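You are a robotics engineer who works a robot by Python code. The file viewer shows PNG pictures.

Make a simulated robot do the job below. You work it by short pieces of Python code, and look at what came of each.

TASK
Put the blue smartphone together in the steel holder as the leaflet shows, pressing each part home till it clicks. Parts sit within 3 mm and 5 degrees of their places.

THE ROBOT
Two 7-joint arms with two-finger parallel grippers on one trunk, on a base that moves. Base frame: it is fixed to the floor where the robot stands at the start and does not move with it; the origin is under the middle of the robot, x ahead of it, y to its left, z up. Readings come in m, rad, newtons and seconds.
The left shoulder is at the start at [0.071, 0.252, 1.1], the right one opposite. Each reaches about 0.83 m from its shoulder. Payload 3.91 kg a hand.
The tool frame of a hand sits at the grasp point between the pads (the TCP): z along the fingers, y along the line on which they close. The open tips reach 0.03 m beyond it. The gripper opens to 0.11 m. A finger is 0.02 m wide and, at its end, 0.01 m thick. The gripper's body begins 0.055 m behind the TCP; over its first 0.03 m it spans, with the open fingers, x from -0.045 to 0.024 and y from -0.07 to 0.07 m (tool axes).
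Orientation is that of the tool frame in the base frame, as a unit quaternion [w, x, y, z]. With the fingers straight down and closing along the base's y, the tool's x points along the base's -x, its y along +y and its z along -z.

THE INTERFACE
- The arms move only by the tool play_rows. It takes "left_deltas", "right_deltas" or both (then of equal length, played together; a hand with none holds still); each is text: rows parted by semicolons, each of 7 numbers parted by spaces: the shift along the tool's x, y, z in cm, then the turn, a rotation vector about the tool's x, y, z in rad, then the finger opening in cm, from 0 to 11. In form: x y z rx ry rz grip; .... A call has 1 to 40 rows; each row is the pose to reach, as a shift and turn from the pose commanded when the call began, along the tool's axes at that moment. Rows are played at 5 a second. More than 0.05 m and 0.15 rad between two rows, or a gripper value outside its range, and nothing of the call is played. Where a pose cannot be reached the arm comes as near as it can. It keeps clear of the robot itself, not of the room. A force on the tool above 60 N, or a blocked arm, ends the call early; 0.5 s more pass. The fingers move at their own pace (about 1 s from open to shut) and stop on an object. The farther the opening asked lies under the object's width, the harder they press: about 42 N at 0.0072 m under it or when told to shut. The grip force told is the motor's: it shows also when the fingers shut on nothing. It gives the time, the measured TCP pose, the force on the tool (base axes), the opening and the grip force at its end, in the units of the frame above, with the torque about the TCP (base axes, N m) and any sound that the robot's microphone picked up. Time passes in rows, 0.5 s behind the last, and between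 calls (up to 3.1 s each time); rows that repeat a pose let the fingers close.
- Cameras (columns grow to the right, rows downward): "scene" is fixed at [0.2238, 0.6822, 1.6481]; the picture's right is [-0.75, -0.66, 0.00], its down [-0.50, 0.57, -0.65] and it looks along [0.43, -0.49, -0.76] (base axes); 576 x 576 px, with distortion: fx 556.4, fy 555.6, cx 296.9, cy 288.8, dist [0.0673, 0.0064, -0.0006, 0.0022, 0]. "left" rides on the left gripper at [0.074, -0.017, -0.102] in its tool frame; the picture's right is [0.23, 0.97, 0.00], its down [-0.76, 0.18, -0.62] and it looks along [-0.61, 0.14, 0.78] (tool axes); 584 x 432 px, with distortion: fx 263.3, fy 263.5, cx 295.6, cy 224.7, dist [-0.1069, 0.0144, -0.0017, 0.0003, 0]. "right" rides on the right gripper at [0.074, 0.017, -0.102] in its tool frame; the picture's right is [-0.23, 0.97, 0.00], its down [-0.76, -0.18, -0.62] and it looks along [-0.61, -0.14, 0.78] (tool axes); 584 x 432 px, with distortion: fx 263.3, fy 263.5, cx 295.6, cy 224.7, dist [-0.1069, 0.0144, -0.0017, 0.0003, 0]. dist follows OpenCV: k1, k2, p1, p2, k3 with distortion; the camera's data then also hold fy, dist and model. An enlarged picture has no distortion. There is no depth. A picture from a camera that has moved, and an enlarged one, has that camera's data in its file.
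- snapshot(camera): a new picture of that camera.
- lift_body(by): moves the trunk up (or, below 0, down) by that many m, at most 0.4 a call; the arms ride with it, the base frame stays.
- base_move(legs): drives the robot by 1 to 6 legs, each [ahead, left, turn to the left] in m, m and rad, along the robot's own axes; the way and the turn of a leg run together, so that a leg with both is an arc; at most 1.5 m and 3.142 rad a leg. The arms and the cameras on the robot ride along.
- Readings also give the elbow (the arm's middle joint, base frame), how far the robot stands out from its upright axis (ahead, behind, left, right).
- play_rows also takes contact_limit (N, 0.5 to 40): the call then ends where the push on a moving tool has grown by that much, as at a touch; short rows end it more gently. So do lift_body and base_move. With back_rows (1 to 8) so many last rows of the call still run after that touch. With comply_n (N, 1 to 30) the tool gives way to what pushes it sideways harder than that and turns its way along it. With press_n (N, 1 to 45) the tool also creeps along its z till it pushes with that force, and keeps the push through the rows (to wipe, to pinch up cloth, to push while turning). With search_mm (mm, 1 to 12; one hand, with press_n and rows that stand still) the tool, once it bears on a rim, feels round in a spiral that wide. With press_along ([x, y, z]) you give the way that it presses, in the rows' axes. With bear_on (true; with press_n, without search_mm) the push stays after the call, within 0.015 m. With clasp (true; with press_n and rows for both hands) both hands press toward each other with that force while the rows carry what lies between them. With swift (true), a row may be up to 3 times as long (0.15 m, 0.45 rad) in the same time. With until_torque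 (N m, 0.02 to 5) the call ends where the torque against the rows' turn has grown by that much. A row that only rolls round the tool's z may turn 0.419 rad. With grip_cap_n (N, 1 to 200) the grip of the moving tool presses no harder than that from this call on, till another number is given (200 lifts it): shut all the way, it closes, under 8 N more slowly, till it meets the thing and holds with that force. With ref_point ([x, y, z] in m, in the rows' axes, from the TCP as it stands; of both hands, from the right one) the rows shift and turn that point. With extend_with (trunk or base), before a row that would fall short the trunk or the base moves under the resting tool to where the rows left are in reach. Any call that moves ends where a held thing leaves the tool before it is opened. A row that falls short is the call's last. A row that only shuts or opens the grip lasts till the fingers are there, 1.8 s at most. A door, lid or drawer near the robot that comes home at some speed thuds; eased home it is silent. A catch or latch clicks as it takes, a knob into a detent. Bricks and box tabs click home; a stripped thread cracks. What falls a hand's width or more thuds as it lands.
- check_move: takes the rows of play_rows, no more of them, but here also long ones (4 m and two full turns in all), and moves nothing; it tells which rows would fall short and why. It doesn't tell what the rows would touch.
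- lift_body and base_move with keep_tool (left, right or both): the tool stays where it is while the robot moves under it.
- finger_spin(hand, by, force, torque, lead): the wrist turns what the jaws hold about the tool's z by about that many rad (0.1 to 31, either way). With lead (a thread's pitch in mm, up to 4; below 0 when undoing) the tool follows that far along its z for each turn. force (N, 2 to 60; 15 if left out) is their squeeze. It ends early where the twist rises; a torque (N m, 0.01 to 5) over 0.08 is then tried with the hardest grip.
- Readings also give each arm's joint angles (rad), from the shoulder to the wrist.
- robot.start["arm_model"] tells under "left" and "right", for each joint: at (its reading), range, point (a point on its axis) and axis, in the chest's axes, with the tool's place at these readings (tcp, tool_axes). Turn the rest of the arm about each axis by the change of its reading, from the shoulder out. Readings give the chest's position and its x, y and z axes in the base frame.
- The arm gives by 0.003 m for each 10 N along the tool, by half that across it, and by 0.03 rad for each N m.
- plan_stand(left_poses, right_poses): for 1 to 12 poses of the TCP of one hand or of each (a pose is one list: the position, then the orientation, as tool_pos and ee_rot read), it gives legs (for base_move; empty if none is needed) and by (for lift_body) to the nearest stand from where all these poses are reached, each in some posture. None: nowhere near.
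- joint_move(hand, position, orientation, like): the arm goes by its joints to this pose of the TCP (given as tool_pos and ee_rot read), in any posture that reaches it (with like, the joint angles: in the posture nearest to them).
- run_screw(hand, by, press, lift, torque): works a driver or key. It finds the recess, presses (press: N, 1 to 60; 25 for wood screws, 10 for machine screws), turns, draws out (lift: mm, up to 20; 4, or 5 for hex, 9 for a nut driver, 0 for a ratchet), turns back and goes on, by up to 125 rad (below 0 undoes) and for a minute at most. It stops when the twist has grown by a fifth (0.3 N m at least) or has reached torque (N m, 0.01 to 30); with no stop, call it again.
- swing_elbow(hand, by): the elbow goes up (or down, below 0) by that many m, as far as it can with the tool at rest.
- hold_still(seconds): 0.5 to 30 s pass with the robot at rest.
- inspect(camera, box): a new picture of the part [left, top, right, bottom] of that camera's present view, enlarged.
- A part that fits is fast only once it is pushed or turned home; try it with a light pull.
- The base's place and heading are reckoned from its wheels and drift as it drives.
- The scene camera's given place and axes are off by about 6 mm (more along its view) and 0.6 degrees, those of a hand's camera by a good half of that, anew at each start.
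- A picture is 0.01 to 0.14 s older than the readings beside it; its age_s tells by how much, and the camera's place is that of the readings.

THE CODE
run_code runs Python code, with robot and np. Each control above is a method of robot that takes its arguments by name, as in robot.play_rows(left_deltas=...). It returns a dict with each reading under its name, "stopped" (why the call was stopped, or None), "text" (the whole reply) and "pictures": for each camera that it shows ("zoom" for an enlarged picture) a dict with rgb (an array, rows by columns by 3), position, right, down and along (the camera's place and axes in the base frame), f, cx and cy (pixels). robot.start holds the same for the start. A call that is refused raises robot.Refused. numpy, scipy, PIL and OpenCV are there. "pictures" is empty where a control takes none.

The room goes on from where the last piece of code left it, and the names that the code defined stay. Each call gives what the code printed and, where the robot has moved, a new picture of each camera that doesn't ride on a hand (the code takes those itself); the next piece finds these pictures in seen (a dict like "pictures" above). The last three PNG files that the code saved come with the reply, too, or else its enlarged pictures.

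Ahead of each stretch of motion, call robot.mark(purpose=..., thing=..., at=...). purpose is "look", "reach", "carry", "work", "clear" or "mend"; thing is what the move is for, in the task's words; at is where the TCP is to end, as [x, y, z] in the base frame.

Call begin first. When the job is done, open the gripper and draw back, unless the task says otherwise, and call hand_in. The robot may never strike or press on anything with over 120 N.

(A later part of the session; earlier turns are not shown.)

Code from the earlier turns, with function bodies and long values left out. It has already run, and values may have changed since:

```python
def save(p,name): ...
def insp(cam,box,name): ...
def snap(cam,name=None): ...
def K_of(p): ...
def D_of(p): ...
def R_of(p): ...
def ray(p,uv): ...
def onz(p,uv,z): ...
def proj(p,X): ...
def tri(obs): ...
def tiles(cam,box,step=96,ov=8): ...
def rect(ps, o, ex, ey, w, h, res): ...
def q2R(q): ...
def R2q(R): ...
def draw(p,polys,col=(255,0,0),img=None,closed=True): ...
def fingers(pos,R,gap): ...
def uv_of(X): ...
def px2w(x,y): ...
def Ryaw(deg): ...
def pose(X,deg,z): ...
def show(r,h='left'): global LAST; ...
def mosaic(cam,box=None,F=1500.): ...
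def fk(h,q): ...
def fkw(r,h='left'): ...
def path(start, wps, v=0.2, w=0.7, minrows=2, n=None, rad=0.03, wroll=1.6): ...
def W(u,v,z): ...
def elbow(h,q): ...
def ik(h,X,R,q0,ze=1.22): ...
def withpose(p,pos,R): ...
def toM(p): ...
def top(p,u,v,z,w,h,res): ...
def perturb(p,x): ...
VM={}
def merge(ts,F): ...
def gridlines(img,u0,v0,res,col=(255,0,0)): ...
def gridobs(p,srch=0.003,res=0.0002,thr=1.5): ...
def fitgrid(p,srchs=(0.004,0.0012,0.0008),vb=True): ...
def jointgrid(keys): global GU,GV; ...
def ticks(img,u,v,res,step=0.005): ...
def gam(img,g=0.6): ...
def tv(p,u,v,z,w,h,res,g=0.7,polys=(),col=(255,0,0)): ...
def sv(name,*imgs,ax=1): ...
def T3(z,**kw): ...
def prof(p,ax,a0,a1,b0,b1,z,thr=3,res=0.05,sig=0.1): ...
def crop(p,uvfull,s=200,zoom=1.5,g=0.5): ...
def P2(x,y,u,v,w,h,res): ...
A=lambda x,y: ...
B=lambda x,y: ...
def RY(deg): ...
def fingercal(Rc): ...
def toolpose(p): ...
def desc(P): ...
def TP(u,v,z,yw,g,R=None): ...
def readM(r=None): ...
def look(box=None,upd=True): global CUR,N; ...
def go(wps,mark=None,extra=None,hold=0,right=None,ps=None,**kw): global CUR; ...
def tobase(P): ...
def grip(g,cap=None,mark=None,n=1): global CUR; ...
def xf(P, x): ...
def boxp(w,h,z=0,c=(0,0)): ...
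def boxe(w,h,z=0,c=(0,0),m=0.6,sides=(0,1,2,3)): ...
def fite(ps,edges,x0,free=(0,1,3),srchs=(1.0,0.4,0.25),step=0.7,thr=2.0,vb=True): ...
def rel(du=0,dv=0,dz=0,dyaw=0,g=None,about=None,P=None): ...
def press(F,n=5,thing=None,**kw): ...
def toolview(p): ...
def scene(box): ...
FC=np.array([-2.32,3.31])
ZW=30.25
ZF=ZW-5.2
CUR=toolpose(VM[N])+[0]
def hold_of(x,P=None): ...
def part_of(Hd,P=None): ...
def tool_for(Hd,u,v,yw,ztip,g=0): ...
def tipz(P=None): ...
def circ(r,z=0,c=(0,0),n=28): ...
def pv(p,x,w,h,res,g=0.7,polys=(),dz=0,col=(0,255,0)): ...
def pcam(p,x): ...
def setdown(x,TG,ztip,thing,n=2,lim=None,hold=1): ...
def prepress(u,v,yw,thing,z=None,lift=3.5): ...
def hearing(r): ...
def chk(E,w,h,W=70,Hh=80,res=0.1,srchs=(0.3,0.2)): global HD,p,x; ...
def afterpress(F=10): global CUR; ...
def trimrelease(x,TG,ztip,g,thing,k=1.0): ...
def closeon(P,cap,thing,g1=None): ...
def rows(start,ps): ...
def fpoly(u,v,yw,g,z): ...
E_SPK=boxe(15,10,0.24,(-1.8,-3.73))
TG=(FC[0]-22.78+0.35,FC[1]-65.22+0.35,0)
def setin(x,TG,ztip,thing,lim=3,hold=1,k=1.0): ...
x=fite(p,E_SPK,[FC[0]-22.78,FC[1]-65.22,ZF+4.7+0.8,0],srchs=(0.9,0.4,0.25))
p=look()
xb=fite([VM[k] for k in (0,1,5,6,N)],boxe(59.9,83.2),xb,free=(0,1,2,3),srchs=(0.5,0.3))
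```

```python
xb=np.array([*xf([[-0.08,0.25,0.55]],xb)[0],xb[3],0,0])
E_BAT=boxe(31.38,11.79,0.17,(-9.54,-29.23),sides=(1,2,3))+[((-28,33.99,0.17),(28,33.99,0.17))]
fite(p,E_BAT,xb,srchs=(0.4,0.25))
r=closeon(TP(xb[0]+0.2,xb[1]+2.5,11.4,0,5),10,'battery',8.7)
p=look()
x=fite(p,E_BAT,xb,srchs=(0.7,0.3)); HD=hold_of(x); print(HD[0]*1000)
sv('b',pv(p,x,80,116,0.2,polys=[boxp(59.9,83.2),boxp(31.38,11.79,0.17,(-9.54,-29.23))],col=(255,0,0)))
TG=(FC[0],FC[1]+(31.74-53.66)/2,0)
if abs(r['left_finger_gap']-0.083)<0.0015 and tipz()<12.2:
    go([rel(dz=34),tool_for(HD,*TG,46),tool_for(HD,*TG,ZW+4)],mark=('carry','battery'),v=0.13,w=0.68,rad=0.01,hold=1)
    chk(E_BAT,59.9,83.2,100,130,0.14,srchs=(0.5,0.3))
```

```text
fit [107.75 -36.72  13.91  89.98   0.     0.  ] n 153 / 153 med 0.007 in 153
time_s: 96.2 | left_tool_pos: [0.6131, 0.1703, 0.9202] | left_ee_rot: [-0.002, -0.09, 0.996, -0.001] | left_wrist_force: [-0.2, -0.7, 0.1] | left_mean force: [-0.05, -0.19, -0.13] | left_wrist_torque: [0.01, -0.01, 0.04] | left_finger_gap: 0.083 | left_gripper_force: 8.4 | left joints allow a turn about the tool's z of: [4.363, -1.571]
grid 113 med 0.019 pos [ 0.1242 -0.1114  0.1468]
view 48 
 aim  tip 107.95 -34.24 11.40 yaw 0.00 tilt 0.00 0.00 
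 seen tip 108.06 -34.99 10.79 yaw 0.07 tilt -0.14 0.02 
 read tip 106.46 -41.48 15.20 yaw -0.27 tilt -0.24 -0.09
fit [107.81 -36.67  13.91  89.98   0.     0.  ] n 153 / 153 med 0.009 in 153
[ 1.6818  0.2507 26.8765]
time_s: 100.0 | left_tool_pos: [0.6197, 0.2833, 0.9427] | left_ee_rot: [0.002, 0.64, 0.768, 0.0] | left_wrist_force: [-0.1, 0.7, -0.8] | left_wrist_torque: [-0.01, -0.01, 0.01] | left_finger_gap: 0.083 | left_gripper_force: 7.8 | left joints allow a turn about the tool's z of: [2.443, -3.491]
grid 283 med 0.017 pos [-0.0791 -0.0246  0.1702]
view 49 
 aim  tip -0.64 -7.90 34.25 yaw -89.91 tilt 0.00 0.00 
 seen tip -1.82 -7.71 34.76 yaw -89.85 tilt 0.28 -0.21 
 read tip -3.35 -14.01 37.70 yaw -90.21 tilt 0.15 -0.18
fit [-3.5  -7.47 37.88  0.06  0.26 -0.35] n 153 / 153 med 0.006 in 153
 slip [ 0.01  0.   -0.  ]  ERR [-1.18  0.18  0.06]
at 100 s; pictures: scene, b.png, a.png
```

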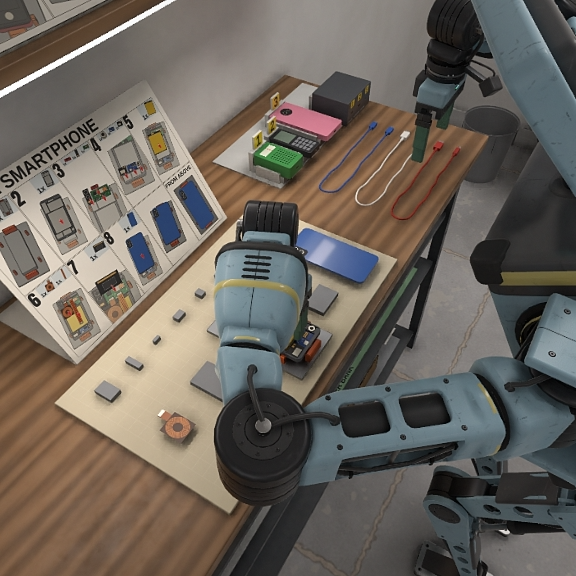

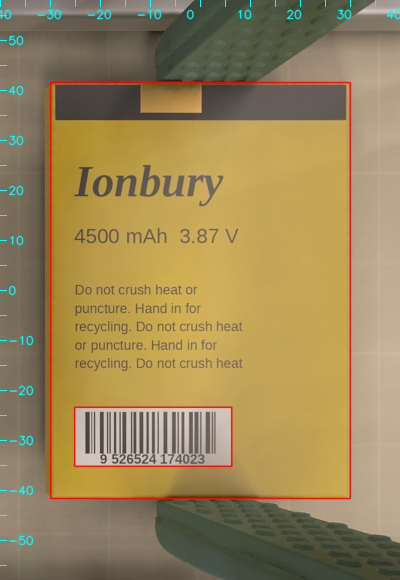

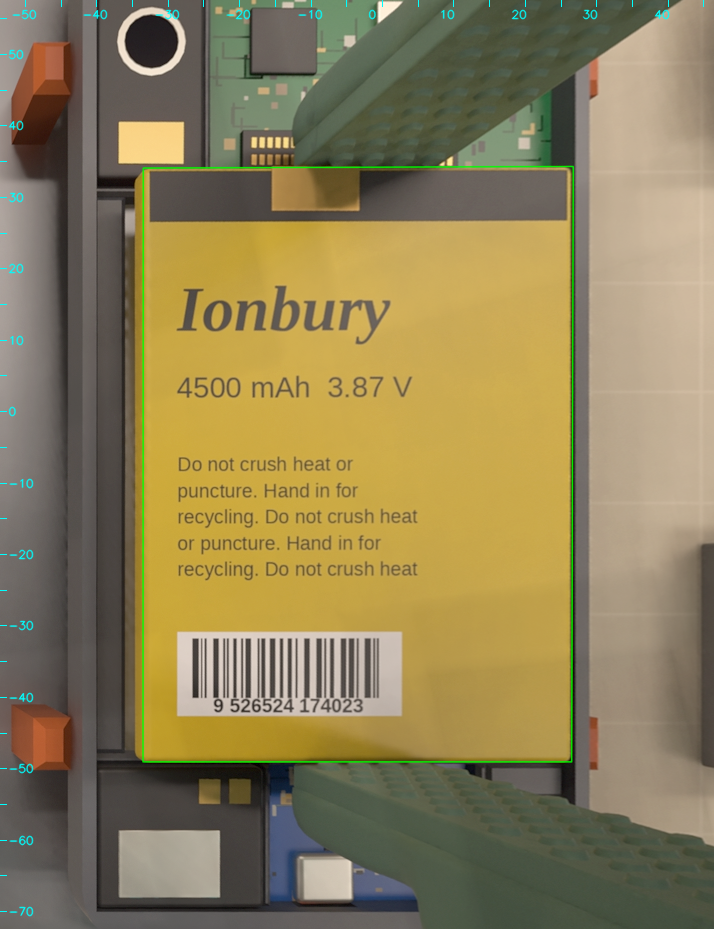

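```python
setin(x,TG,28.4,'battery')
chk(E_BAT,59.9,83.2,100,130,0.25,srchs=(0.5,0.3))
```

```text
time_s: 100.7 | left_tool_pos: [0.6189, 0.2819, 0.9368] | left_ee_rot: [0.002, 0.64, 0.768, -0.001] | left_wrist_force: [-1.5, -0.2, 1.6] | left_wrist_torque: [0.02, 0.14, 0.05] | left_finger_gap: 0.083 | left_gripper_force: 8.0 | left joints allow a turn about the tool's z of: [2.443, -3.316]
grid 272 med 0.018 pos [-0.0775 -0.0248  0.1641]
view 50 
 aim  tip -0.64 -7.88 28.40 yaw -89.91 tilt 0.28 -0.21 
 seen tip -0.24 -8.01 28.63 yaw -89.80 tilt 0.19 -0.22 
 read tip -2.08 -15.10 31.80 yaw -90.21 tilt 0.06 -0.25
fit [-1.91 -7.77 31.74  0.11  0.17 -0.36] n 153 / 153 med 0.006 in 153
 slip [ 0.02  0.   -0.  ]  ERR [ 0.41 -0.12  0.11]
at 101 s; pictures: scene, a.png
```

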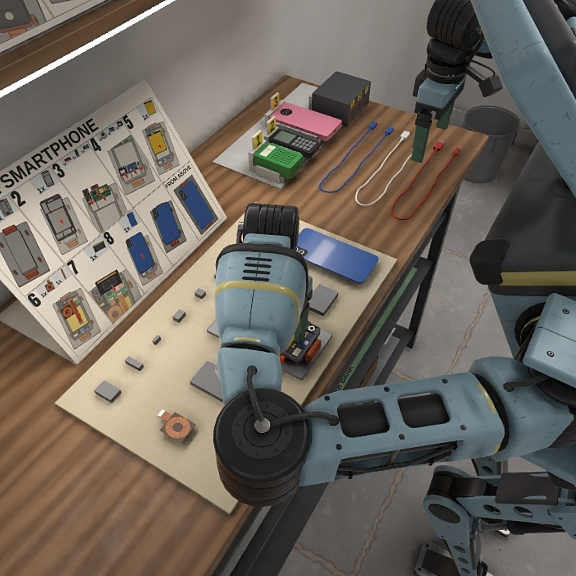

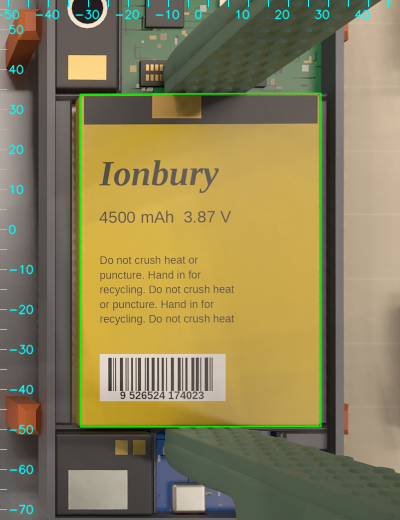

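```python
grip(8.7,mark=('carry','battery'))
p=look()
x=fite(p,E_BAT,[TG[0],TG[1],ZF+3.9+0.8,0],srchs=(0.9,0.4,0.25))
fite(p,E_BAT+boxe(59.9,83.2,-0.2,m=2),x,free=range(6),srchs=(0.4,0.25))
sv('a',tv(p,x[0],x[1],x[2],90,120,0.12,polys=[boxp(59.9,83.2,x[2],TG[:2])],col=(255,0,0)))
```

```text
time_s: 101.3 | left_tool_pos: [0.6191, 0.282, 0.9368] | left_ee_rot: [0.001, 0.643, 0.766, -0.001] | left_wrist_force: [0.2, 0.2, 0.5] | left_mean force: [-0.34, -0.15, 0.39] | left_wrist_torque: [-0.01, -0.03, -0.02] | left_finger_gap: 0.0871 | left_gripper_force: 0.1 | left joints allow a turn about the tool's z of: [2.443, -3.316]
grid 273 med 0.02 pos [-0.0779 -0.0237  0.1635]
view 51 
 aim  tip -0.24 -8.01 28.63 yaw -89.80 tilt 0.19 -0.22 
 seen tip -0.50 -7.75 28.05 yaw -90.28 tilt 0.11 -0.23 
 read tip -2.19 -14.92 31.80 yaw -90.62 tilt -0.02 -0.16
fit [-2.29 -7.65 29.75 -0.13  0.    0.  ] n 153 / 153 med 0.008 in 153
fit [-2.41 -7.66 29.81 -0.1  -0.07  0.25] n 530 / 537 med 0.015 in 520
at 101 s; pictures: scene, a.png
```

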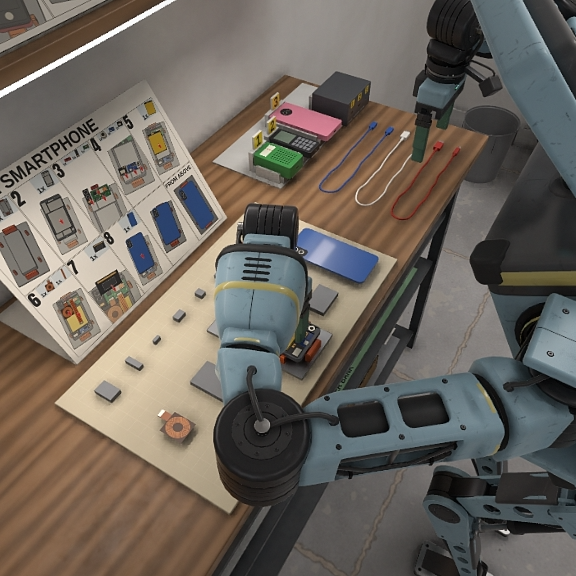

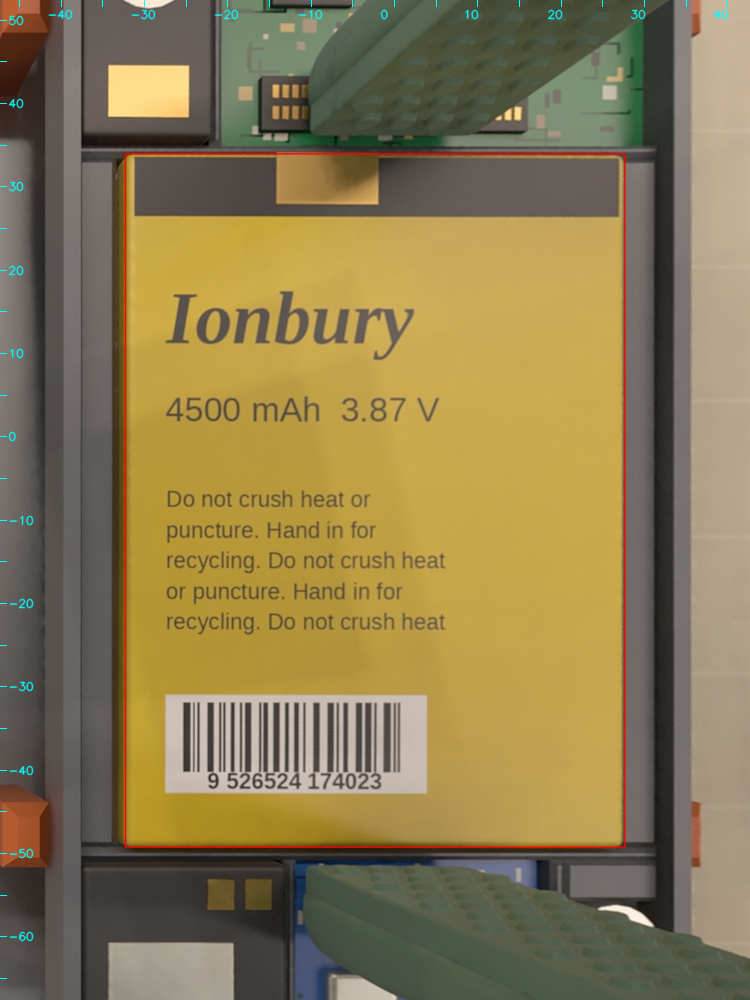

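```python
PU,PV=TG[0]+1,TG[1]
go(None,ps=[rel(dz=5.5),TP(PU,PV,33.5,-90,8.7),TP(PU,PV,33.5,-90,4.2)],mark=('reach','battery'),extra=dict(grip_cap_n=200))
r=press(10,5,'battery')
p=look(); afterpress()
XBAT=fite(p,E_BAT+boxe(59.9,83.2,-0.2,m=2),[TG[0],TG[1],ZF+3.9,0],free=(0,1,2,3),srchs=(0.5,0.25))
sv('a',tv(p,x[0],x[1],XBAT[2],90,120,0.2,polys=[boxp(59.9,83.2,XBAT[2],TG[:2])],col=(255,0,0)))
ks=(0,1,2,3)
xl=fite([VM[k] for k in ks],boxe(35.1,40.1),[-222.3,23.4,12,0],free=range(6),srchs=(0.6,0.3))
xpl=fite([VM[k] for k in (0,1,12)],boxe(11.6,5.6),[-216.8,59.5,12.1,0],free=(0,1,2),srchs=(0.6,0.3))
sv('b',*[tv(VM[k],-221,30,12,50,76,0.11) for k in (0,6,12)])
```

```text
time_s: 102.7 | left_tool_pos: [0.6204, 0.2838, 0.9421] | left_ee_rot: [0.001, 0.639, 0.769, 0.0] | left_wrist_force: [-0.6, -0.2, 0.2] | left_wrist_torque: [0.0, -0.02, 0.0] | left_finger_gap: 0.0413 | left_gripper_force: 0.2 | left joints allow a turn about the tool's z of: [2.443, -3.316]
time_s: 103.9 | left_tool_pos: [0.6192, 0.2808, 0.9363] | left_ee_rot: [0.0, 0.639, 0.769, 0.0] | left_wrist_force: [-0.9, 0.0, 9.4] | left_mean force: [-0.07, 0.63, 6.75] | left_wrist_torque: [0.09, 0.12, -0.01] | left_finger_gap: 0.0413 | left_gripper_force: 0.1 | left joints allow a turn about the tool's z of: [2.443, -3.316] | heard: snap
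grid 281 med 0.019 pos [-0.0781 -0.0238  0.1643]
view 52 
 aim  tip -1.32 -7.65 33.50 yaw -90.00 tilt 0.00 0.00 
 seen tip -0.99 -6.91 28.75 yaw -89.73 tilt 0.19 -0.14 
 read tip -1.08 -15.03 31.30 yaw -90.05 tilt 0.00 0.00
fit [-2.3  -7.69 28.52 -0.11  0.    0.  ] n 371 / 537 med 0.036 in 364
fit [-222.41   23.26   12.14   -0.13    0.36    0.09] n 717 / 824 med 0.06 in 550
fit [-216.97   59.37   12.34    0.      0.      0.  ] n 103 / 120 med 0.061 in 73
at 104 s; pictures: scene, a.png, b.png
```

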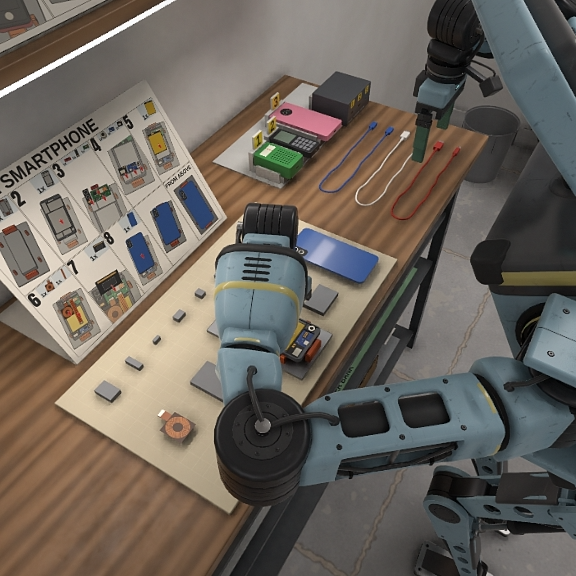

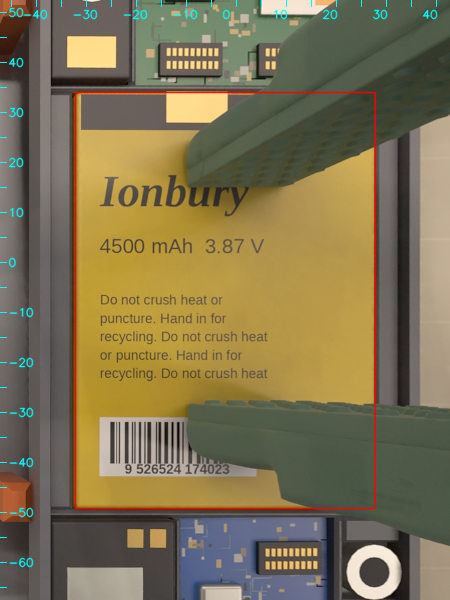

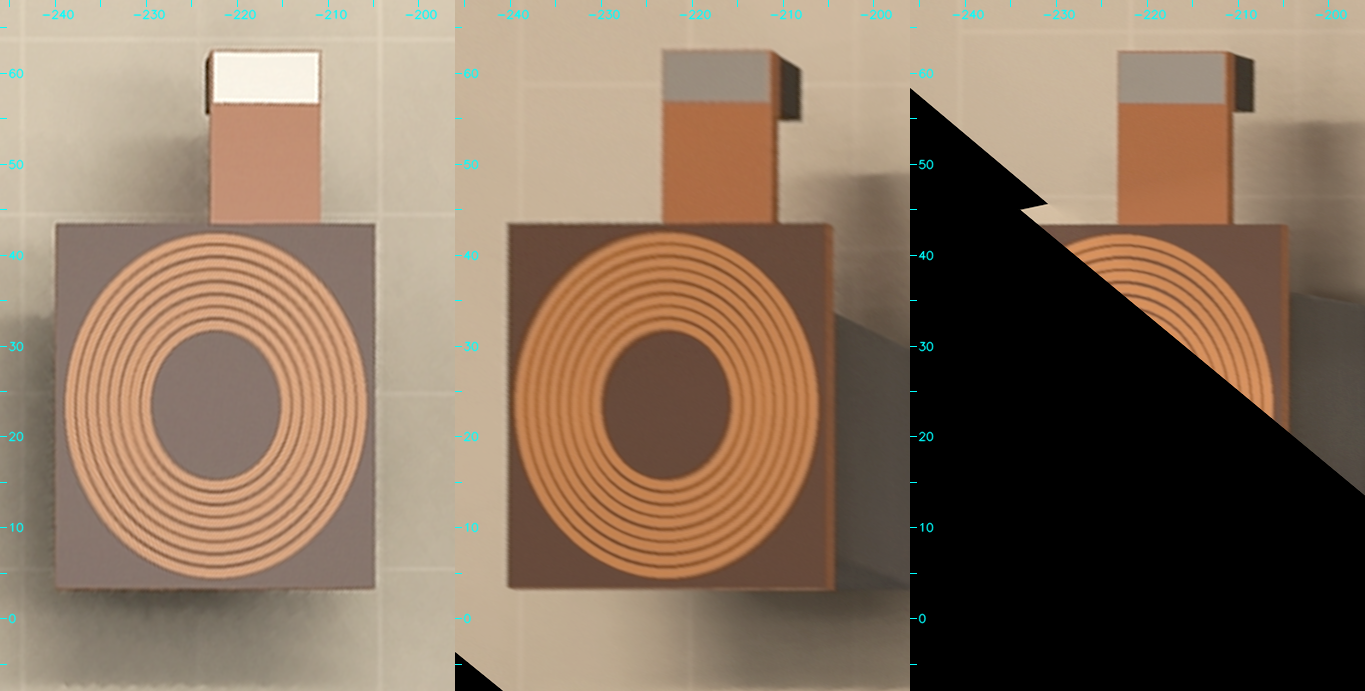

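```python
go([rel(dz=20),TP(xl[0],xl[1]+3,40,0,4.25),TP(xl[0],xl[1]+3,10,0,4.25)],mark=('reach','charging coil'),v=0.17,w=0.7,rad=0.015,hold=1)
p=look()
E_COIL=boxe(35.1,40.1)+boxe(11.6,5.6,0.2,(5.45,36.1))
xl=fite([VM[k] for k in (0,1,2,3,N)],E_COIL,[-222.4,23.3,12.1,0],free=(0,1,2,3),srchs=(0.5,0.25))
q=pcam(p,xl); print(' u',prof(q,'u',-20,20,-19.5,-18.8,0,4),prof(q,'u',-3,14,34,38,0,4)); print(' v',prof(q,'v',-22,22,15.5,17,0,4),prof(q,'v',30,42,2,8,0,4))
sv('a',pv(p,xl,70,90,0.11,polys=[boxp(35.1,40.1),boxp(11.6,5.6,0.2,(5.45,36.1))],col=(255,0,0)))
sc=scene([200,280,345,385]); SCB=sc
SOCK=[fite([VM[52],VM[51],VM[27],VM[46],sc],boxe(12.5,6.5),[FC[0]+a,FC[1]+b,26.8,0],free=(0,1,2),srchs=(0.5,0.3,0.2)) for a,b in((-5.9,38.05),(14.05,38.05),(13.9,-63))]
sv('b',*[tv(q,FC[0],FC[1],26.8,90,176,0.16,polys=[xf(boxp(12.5,6.5),s) for s in SOCK]) for q in (sc,VM[52])])
```

```text
time_s: 107.3 | left_tool_pos: [0.6125, 0.5056, 0.9188] | left_ee_rot: [0.001, -0.092, 0.996, -0.001] | left_wrist_force: [0.5, -0.1, 0.1] | left_wrist_torque: [0.0, 0.0, -0.02] | left_finger_gap: 0.0413 | left_gripper_force: 0.1 | left joints allow a turn about the tool's z of: [3.491, -2.443]
grid 252 med 0.017 pos [-0.2054 -0.051   0.1462]
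view 53 
 aim  tip -222.41 26.26 10.00 yaw 0.00 tilt 0.00 0.00 
 seen tip -221.94 25.70 10.41 yaw 0.39 tilt 0.02 -0.03 
 read tip -223.21 19.79 13.80 yaw -0.05 tilt 0.10 -0.12
fit [-222.43   23.31   12.16   -0.06    0.      0.  ] n 1013 / 1230 med 0.051 in 760
 u [(-17.53, -21), (17.52, 29)] [(-0.61, -30), (-0.3, 34), (11.22, -40), (11.57, 35)]
 v [(-20.03, -20), (20.1, 32)] [(33.36, 39), (38.81, -21), (39.16, 21)]
fit [-8.55 41.25 27.35  0.    0.    0.  ] n 156 / 230 med 0.038 in 131
fit [11.61 41.18 27.09  0.    0.    0.  ] n 67 / 230 med 0.026 in 60
fit [ 11.51 -59.66  27.14   0.     0.     0.  ] n 130 / 230 med 0.055 in 101
at 107 s; pictures: scene, a.png, b.png
```

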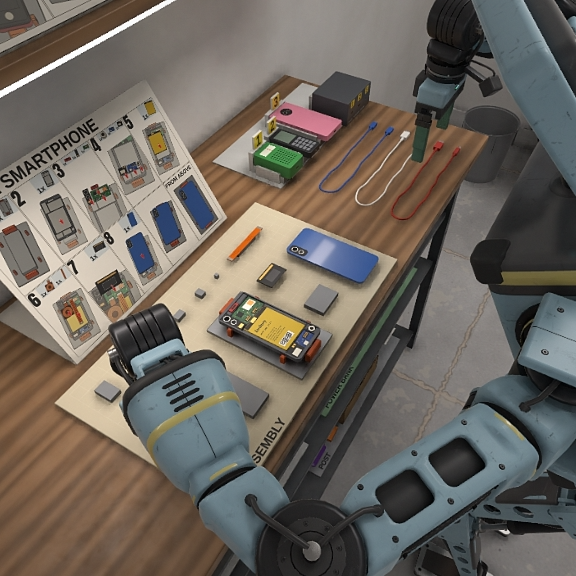

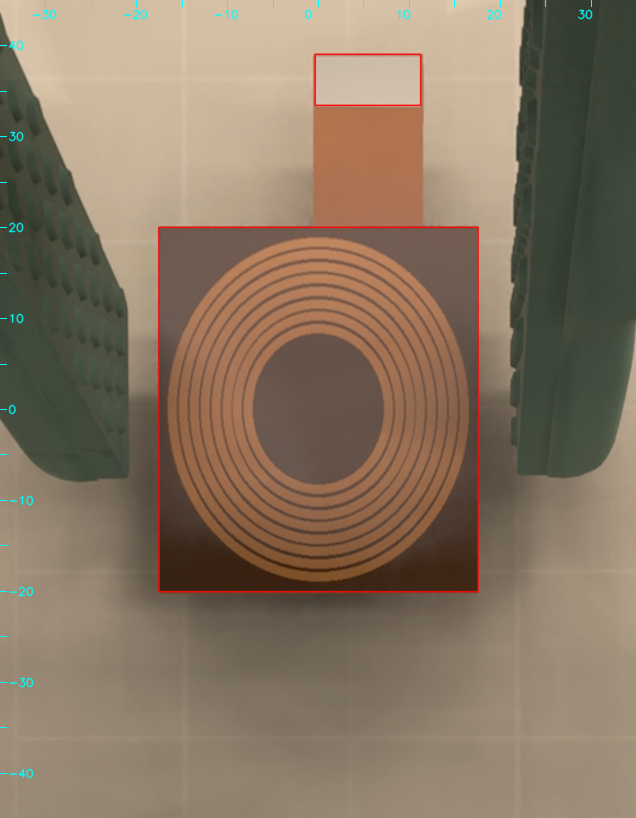

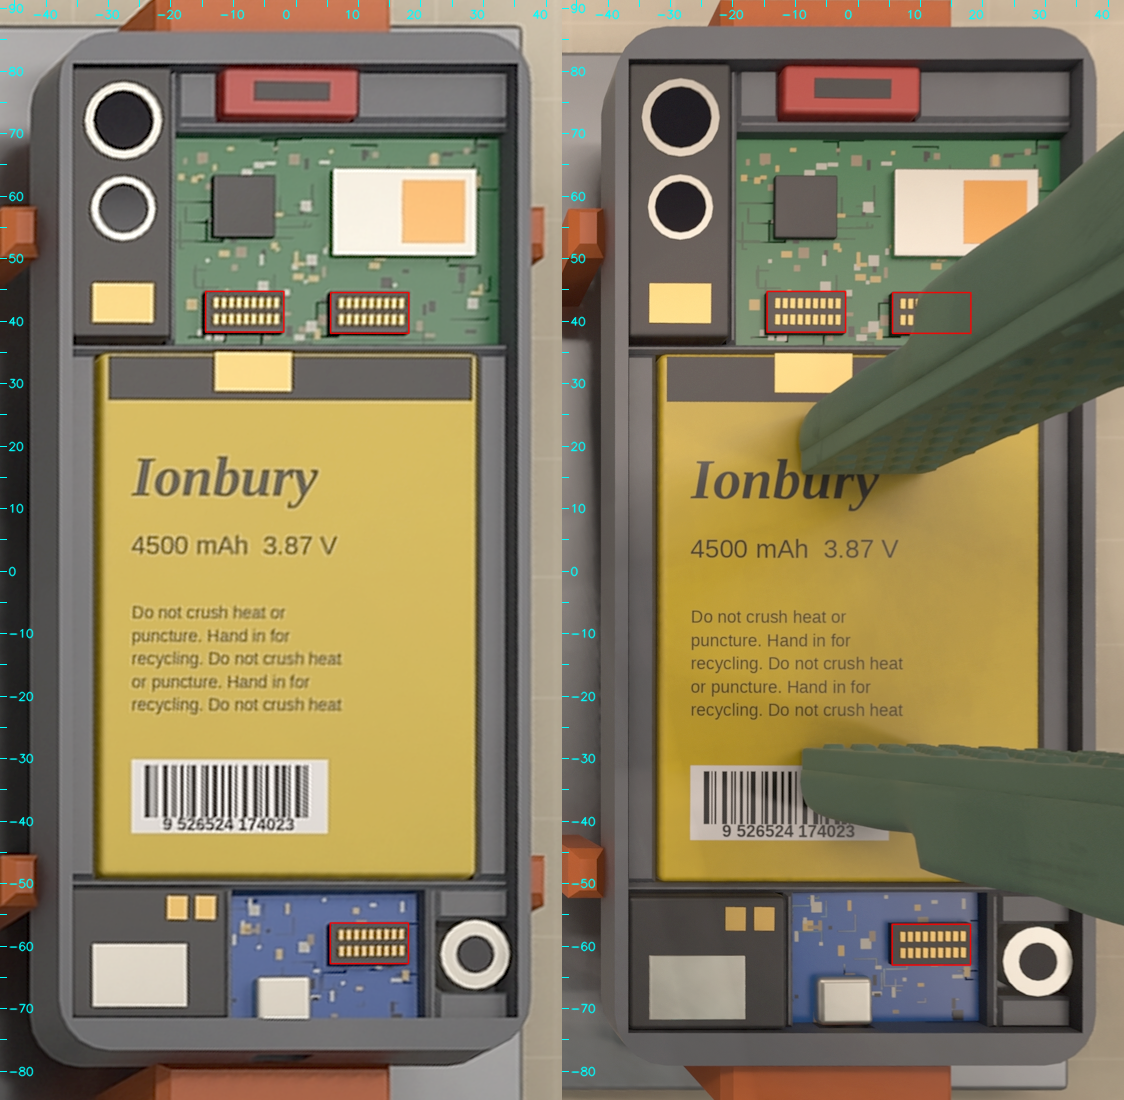

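```python
r=grip(0,7,mark=('reach','charging coil'))
p=look()
x=fite(p,E_COIL,xl,srchs=(0.7,0.3,0.15)); HD=hold_of(x); print(HD[0]*1000)
sv('b',pv(p,x,70,90,0.14,polys=[boxp(35.1,40.1),boxp(11.6,5.6,0.2,(5.45,36.1))],col=(255,0,0)))
TG=(-13.83,5.17,0)
if abs(r['left_finger_gap']-0.035)<0.0015:
    go([rel(dz=34),tool_for(HD,*TG,45),tool_for(HD,*TG,ZW+3.5)],mark=('carry','charging coil'),v=0.14,rad=0.012,hold=1)
    chk(E_COIL,35.1,40.1,90,100,0.11,srchs=(0.5,0.25,0.15))
```

```text
time_s: 108.3 | left_tool_pos: [0.6138, 0.5055, 0.9186] | left_ee_rot: [0.001, -0.092, 0.996, -0.001] | left_wrist_force: [-0.1, -0.4, -1.2] | left_mean force: [-0.19, 0.13, -0.05] | left_wrist_torque: [-0.03, -0.02, -0.01] | left_finger_gap: 0.0344 | left_gripper_force: 8.6 | left joints allow a turn about the tool's z of: [3.491, -2.443]
grid 258 med 0.016 pos [-0.2049 -0.0513  0.1465]
view 54 
 aim  tip -221.94 25.70 10.41 yaw 0.39 tilt 0.02 -0.03 
 seen tip -221.44 25.56 10.78 yaw 0.36 tilt 0.06 -0.01 
 read tip -222.87 21.05 13.60 yaw -0.05 tilt 0.10 -0.12
fit [-221.67   23.62   12.16    0.46    0.      0.  ] n 205 / 246 med 0.023 in 179
[ 1.9448  0.2439 28.6153]
time_s: 111.3 | left_tool_pos: [0.6314, 0.2979, 0.9426] | left_ee_rot: [0.001, -0.089, 0.996, 0.0] | left_wrist_force: [0.3, 0.7, 0.0] | left_wrist_torque: [0.0, 0.01, -0.02] | left_finger_gap: 0.0344 | left_gripper_force: 8.6 | left joints allow a turn about the tool's z of: [4.014, -1.92]
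grid 461 med 0.016 pos [ 0.0024 -0.0711  0.1699]
view 55 
 aim  tip -13.58 7.11 33.75 yaw -0.09 tilt 0.00 0.00 
 seen tip -13.74 5.99 34.21 yaw -0.15 tilt 0.09 0.12 
 read tip -15.64 0.16 37.60 yaw -0.39 tilt 0.11 -0.01
fit [-14.     4.04  35.59  -0.12   0.03   0.13] n 189 / 246 med 0.027 in 164
 slip [-0.01  0.   -0.06]  ERR [-0.17 -1.13 -0.12]
at 111 s; pictures: scene, b.png, a.png
```

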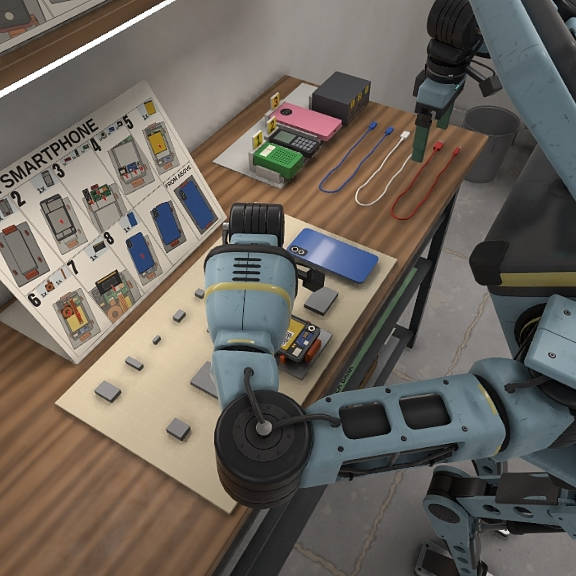

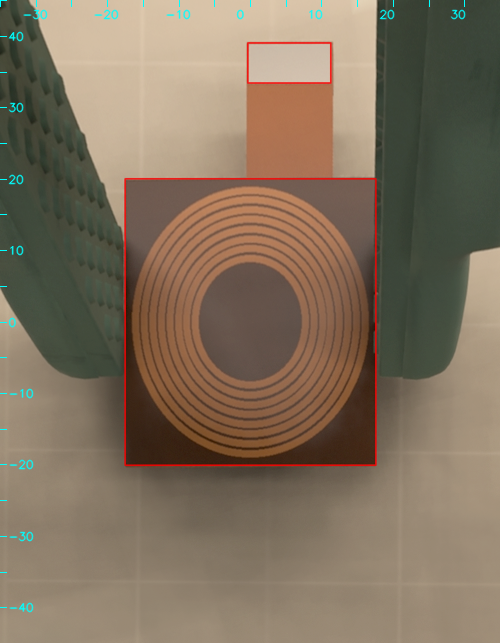

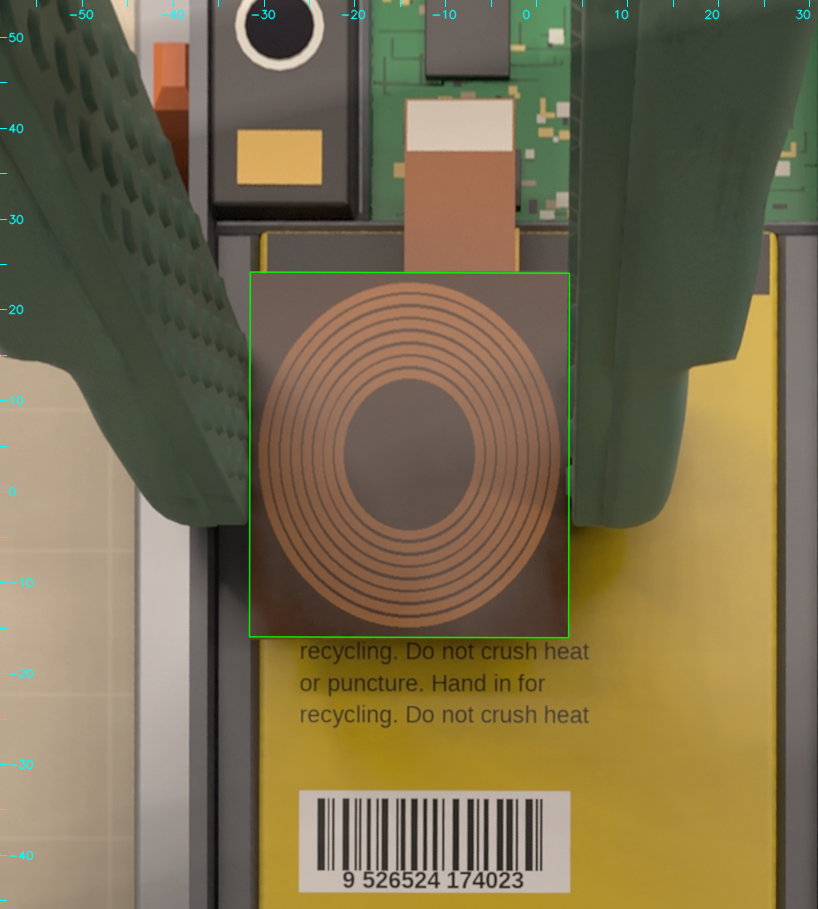

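```python
setdown(x,TG,ZW+0.4,'charging coil',hold=1)
chk(E_COIL,35.1,40.1,90,100,0.2,srchs=(0.4,0.25,0.15))
e=x[:2]-np.array(TG[:2])
if np.abs(e).max()<0.4 and abs(x[3])<0.4:
    grip(3.9,mark=('carry','charging coil'))
    p=look()
    x=fite(p,E_COIL,[TG[0],TG[1],30.3,0],srchs=(1.0,0.4,0.2))
    fite(p,E_COIL,x,free=range(6),srchs=(0.3,0.2))
    sv('a',tv(p,x[0],x[1]+10,x[2],90,100,0.11,polys=[boxp(35.1,40.1,x[2],TG[:2]),xf(boxp(12.5,6.5),SOCK[0])],col=(0,255,0)))
```

```text
time_s: 112.0 | left_tool_pos: [0.632, 0.2985, 0.9395] | left_ee_rot: [0.0, -0.089, 0.996, 0.0] | left_wrist_force: [0.3, 0.0, -0.9] | left_wrist_torque: [0.02, 0.02, 0.02] | left_finger_gap: 0.0344 | left_gripper_force: 8.2 | left joints allow a turn about the tool's z of: [4.014, -1.92]
grid 451 med 0.017 pos [ 0.0021 -0.0693  0.1663]
view 56 
 aim  tip -13.58 7.11 30.65 yaw -0.03 tilt 0.09 0.12 
 seen tip -13.97 7.75 30.64 yaw -0.13 tilt 0.07 0.08 
 read tip -16.12 0.80 34.50 yaw -0.39 tilt 0.00 0.00
fit [-14.24   5.82  32.03  -0.02   0.02   0.09] n 212 / 246 med 0.026 in 171
 slip [-0.03  0.02  0.02]  ERR [-0.41  0.65 -0.02]
at 112 s; pictures: scene, a.png
```

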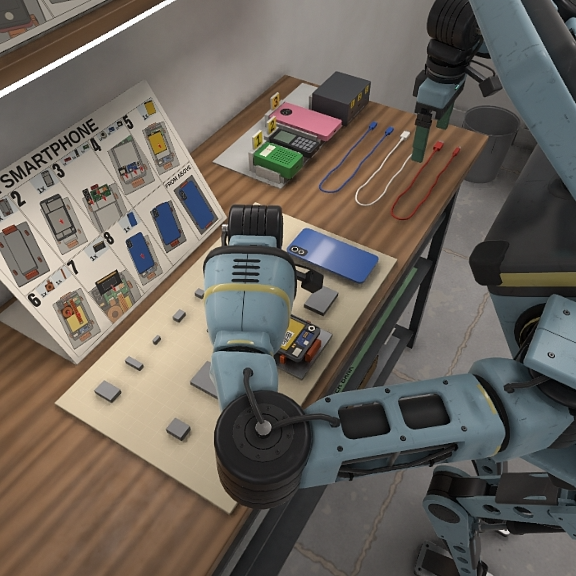

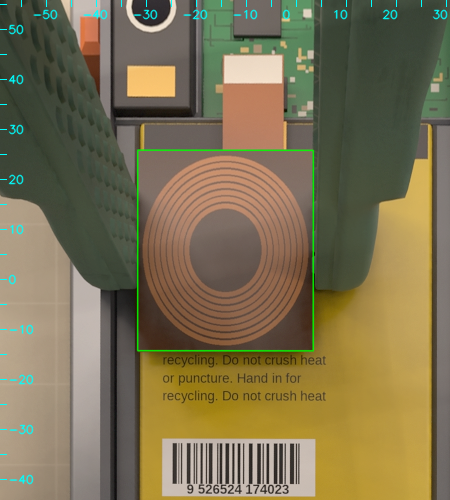

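```python
trimrelease(x,TG,ZW+0.3,3.9,'charging coil',0.65)
p=look()
x=fite(p,E_COIL,[TG[0],TG[1],30.3,0],srchs=(1.0,0.4,0.2))
fite(p,E_COIL,x,free=range(6),srchs=(0.3,0.2))
sv('a',tv(p,x[0],x[1]+10,x[2],90,100,0.11,polys=[boxp(35.1,40.1,x[2],TG[:2]),xf(boxp(12.5,6.5),SOCK[0])],col=(0,255,0)))
```

```text
time_s: 112.7 | left_tool_pos: [0.6315, 0.298, 0.9396] | left_ee_rot: [0.001, -0.089, 0.996, 0.0] | left_wrist_force: [-0.1, 0.2, 0.4] | left_mean force: [0.07, 0.18, -0.14] | left_wrist_torque: [0.01, -0.02, -0.01] | left_finger_gap: 0.0393 | left_gripper_force: 0.0 | left joints allow a turn about the tool's z of: [4.014, -1.92]
grid 443 med 0.015 pos [ 0.0027 -0.0698  0.166 ]
view 57 
 aim  tip -13.70 7.33 30.55 yaw -0.12 tilt 0.07 0.08 
 seen tip -13.33 7.29 30.39 yaw -0.16 tilt 0.10 0.10 
 read tip -15.72 0.28 34.60 yaw -0.39 tilt 0.11 -0.01
fit [-13.87   5.49  30.3   -0.75   0.     0.  ] n 229 / 246 med 0.057 in 177
fit [-13.83   5.17  30.95  -0.69  -0.48   0.19] n 223 / 246 med 0.022 in 204
at 113 s; pictures: scene, a.png
```

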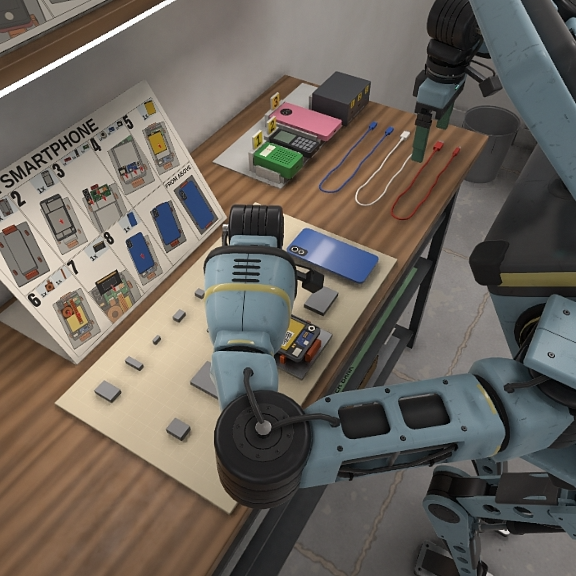

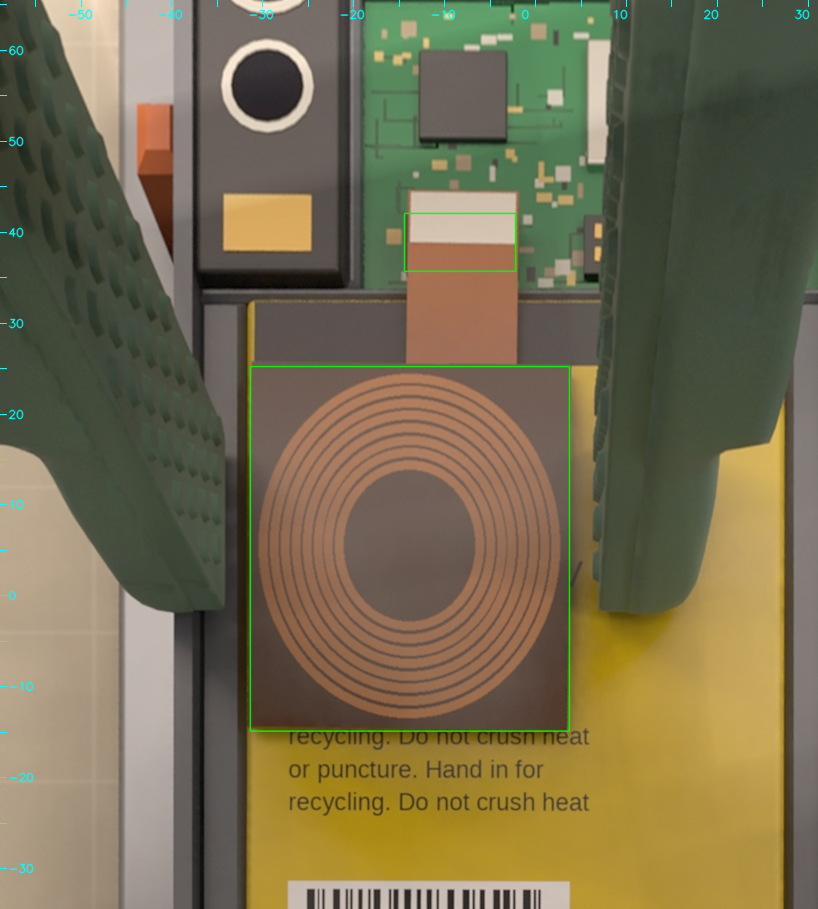

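```python
def prepress(u,v,yw,thing,z=None,lift=3.5,g1=0):
    z=tipz()+lift if z is None else z; g=CUR[2]
    go(None,ps=[rel(dz=lift),TP(u,v,z,yw,g),TP(u,v,z,yw,g1)],mark=('reach',thing),extra=dict(grip_cap_n=200))
PU,PV=TG[0]+1.5,TG[1]+10
prepress(PU,PV,0,'charging coil',lift=4.5)
r=press(10,5,'charging coil')
p=look(); afterpress()
XCOIL=fite(p,E_COIL,[TG[0],TG[1],29.3,-0.5],srchs=(0.8,0.4,0.2))
sv('a',tv(p,x[0],x[1]+10,XCOIL[2],90,100,0.14,polys=[boxp(35.1,40.1,XCOIL[2],TG[:2])],col=(0,255,0)))
xx=fite([VM[k] for k in (0,2,28,41)],boxe(12,107),[152.6,158.4,12.2,90],free=(0,1,2,3))
sv('b',*[tv(VM[k],152.6,156,xx[2],124,30,0.1,polys=[xf(boxp(12,107),xx)],col=(0,255,0)) for k in (0,28,41)],ax=0)
```

```text
time_s: 114.2 | left_tool_pos: [0.6399, 0.2989, 0.942] | left_ee_rot: [0.0, -0.089, 0.996, 0.0] | left_wrist_force: [-0.4, 0.4, -0.3] | left_wrist_torque: [0.03, -0.04, -0.02] | left_finger_gap: 0.0003 | left_gripper_force: 28.3 | left joints allow a turn about the tool's z of: [4.014, -1.92]
time_s: 115.4 | left_tool_pos: [0.6391, 0.2974, 0.9376] | left_ee_rot: [0.002, -0.089, 0.996, 0.0] | left_wrist_force: [-0.9, 0.5, 10.7] | left_mean force: [-0.45, 0.59, 6.9] | left_wrist_torque: [0.01, 0.06, 0.02] | left_finger_gap: 0.0003 | left_gripper_force: 28.7 | left joints allow a turn about the tool's z of: [4.014, -1.92] | heard: snap
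grid 485 med 0.015 pos [ 0.0039 -0.0623  0.1648]
view 58 
 aim  tip -12.33 15.17 34.89 yaw 0.00 tilt 0.00 0.00 
 seen tip -12.20 15.05 29.28 yaw -0.13 tilt 0.20 0.09 
 read tip -13.72 7.70 32.60 yaw -0.39 tilt 0.23 -0.02
fit [-13.81   5.32  29.3   -0.57   0.     0.  ] n 163 / 246 med 0.012 in 160
fit [153.   158.47  12.07  89.99   0.     0.  ] n 928 / 1328 med 0.054 in 692
at 115 s; pictures: scene, a.png, b.png
```

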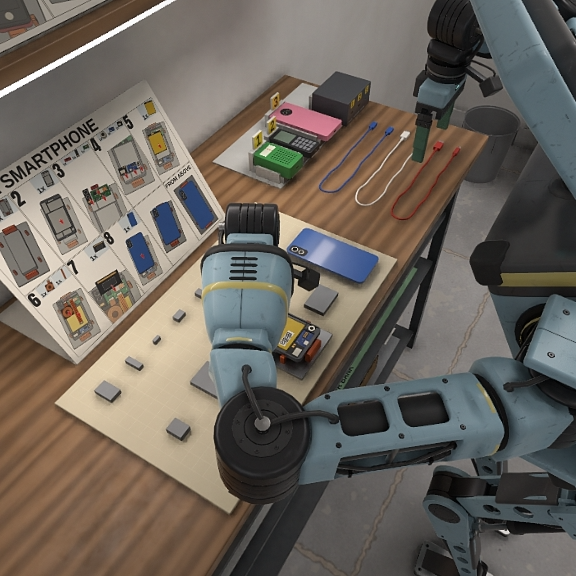

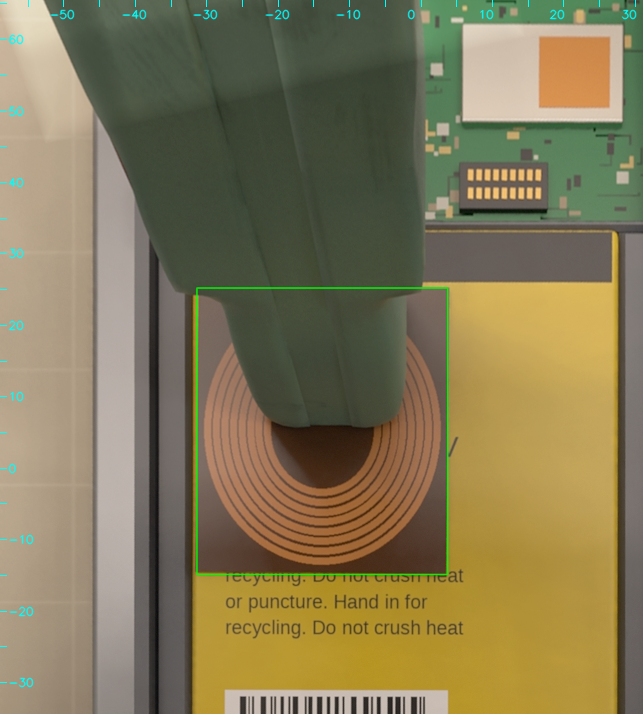

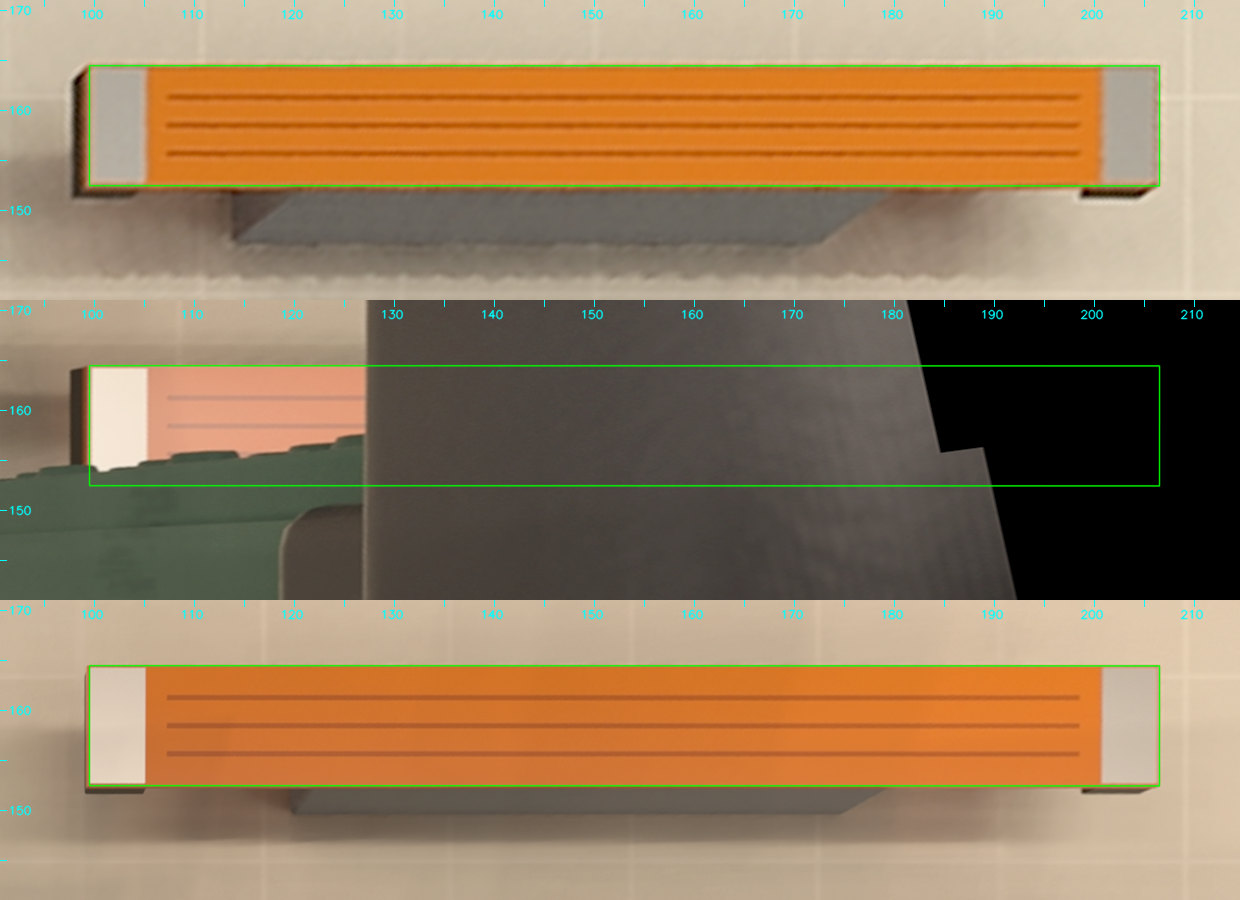

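```python
go([rel(dz=18),TP(xx[0],xx[1],40,90,2.0),TP(xx[0],xx[1],10.2,90,2.0)],mark=('reach','flex cable'),v=0.17,w=0.7,rad=0.015,hold=1)
p=look()
E_FLEX=boxe(12.1,107.3,m=1)+boxe(11.6,5.6,0.2,(0,50.55),sides=(0,))+boxe(11.6,5.6,0.2,(0,-50.55),sides=(2,))
xx=fite([VM[k] for k in (0,2,28,41,N)],E_FLEX,xx,free=(0,1,2,3),srchs=(0.4,0.25))
q=pcam(p,xx); print(' u',prof(q,'u',-8,8,-44,-30,0,4)); print(' v',prof(q,'v',-56,56,-2,-0.8,0,4))
sv('a',tv(p,152.6,158,xx[2],124,60,0.1,polys=[xf(boxp(12.1,107.3),xx)],col=(0,255,0)))
```

```text
time_s: 118.8 | left_tool_pos: [0.8105, 0.1612, 0.9183] | left_ee_rot: [0.003, 0.768, -0.64, -0.002] | left_wrist_force: [0.3, 0.0, 0.3] | left_wrist_torque: [-0.03, 0.01, 0.01] | left_finger_gap: 0.0185 | left_gripper_force: 0.0 | left joints allow a turn about the tool's z of: [5.236, -0.524]
grid 238 med 0.016 pos [0.23   0.1766 0.1471]
view 59 
 aim  tip 153.00 158.47 10.20 yaw 90.00 tilt 0.00 0.00 
 seen tip 153.30 158.88 11.45 yaw 90.18 tilt -0.62 -0.02 
 read tip 151.69 150.79 13.30 yaw 89.79 tilt -0.41 -0.04
fit [152.83 158.42  12.08  89.98   0.     0.  ] n 1357 / 1780 med 0.023 in 1191
 u [(-6.04, -32), (-3.08, -15), (-2.59, 15), (-0.28, -15), (0.21, 15), (2.53, -15), (3.02, 15), (6.02, 22)]
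 v [(-53.86, -42), (-53.59, 31), (-53.21, 27), (-47.69, -29), (47.99, 40), (53.55, -27), (53.97, 7)]
at 119 s; pictures: scene, a.png
```

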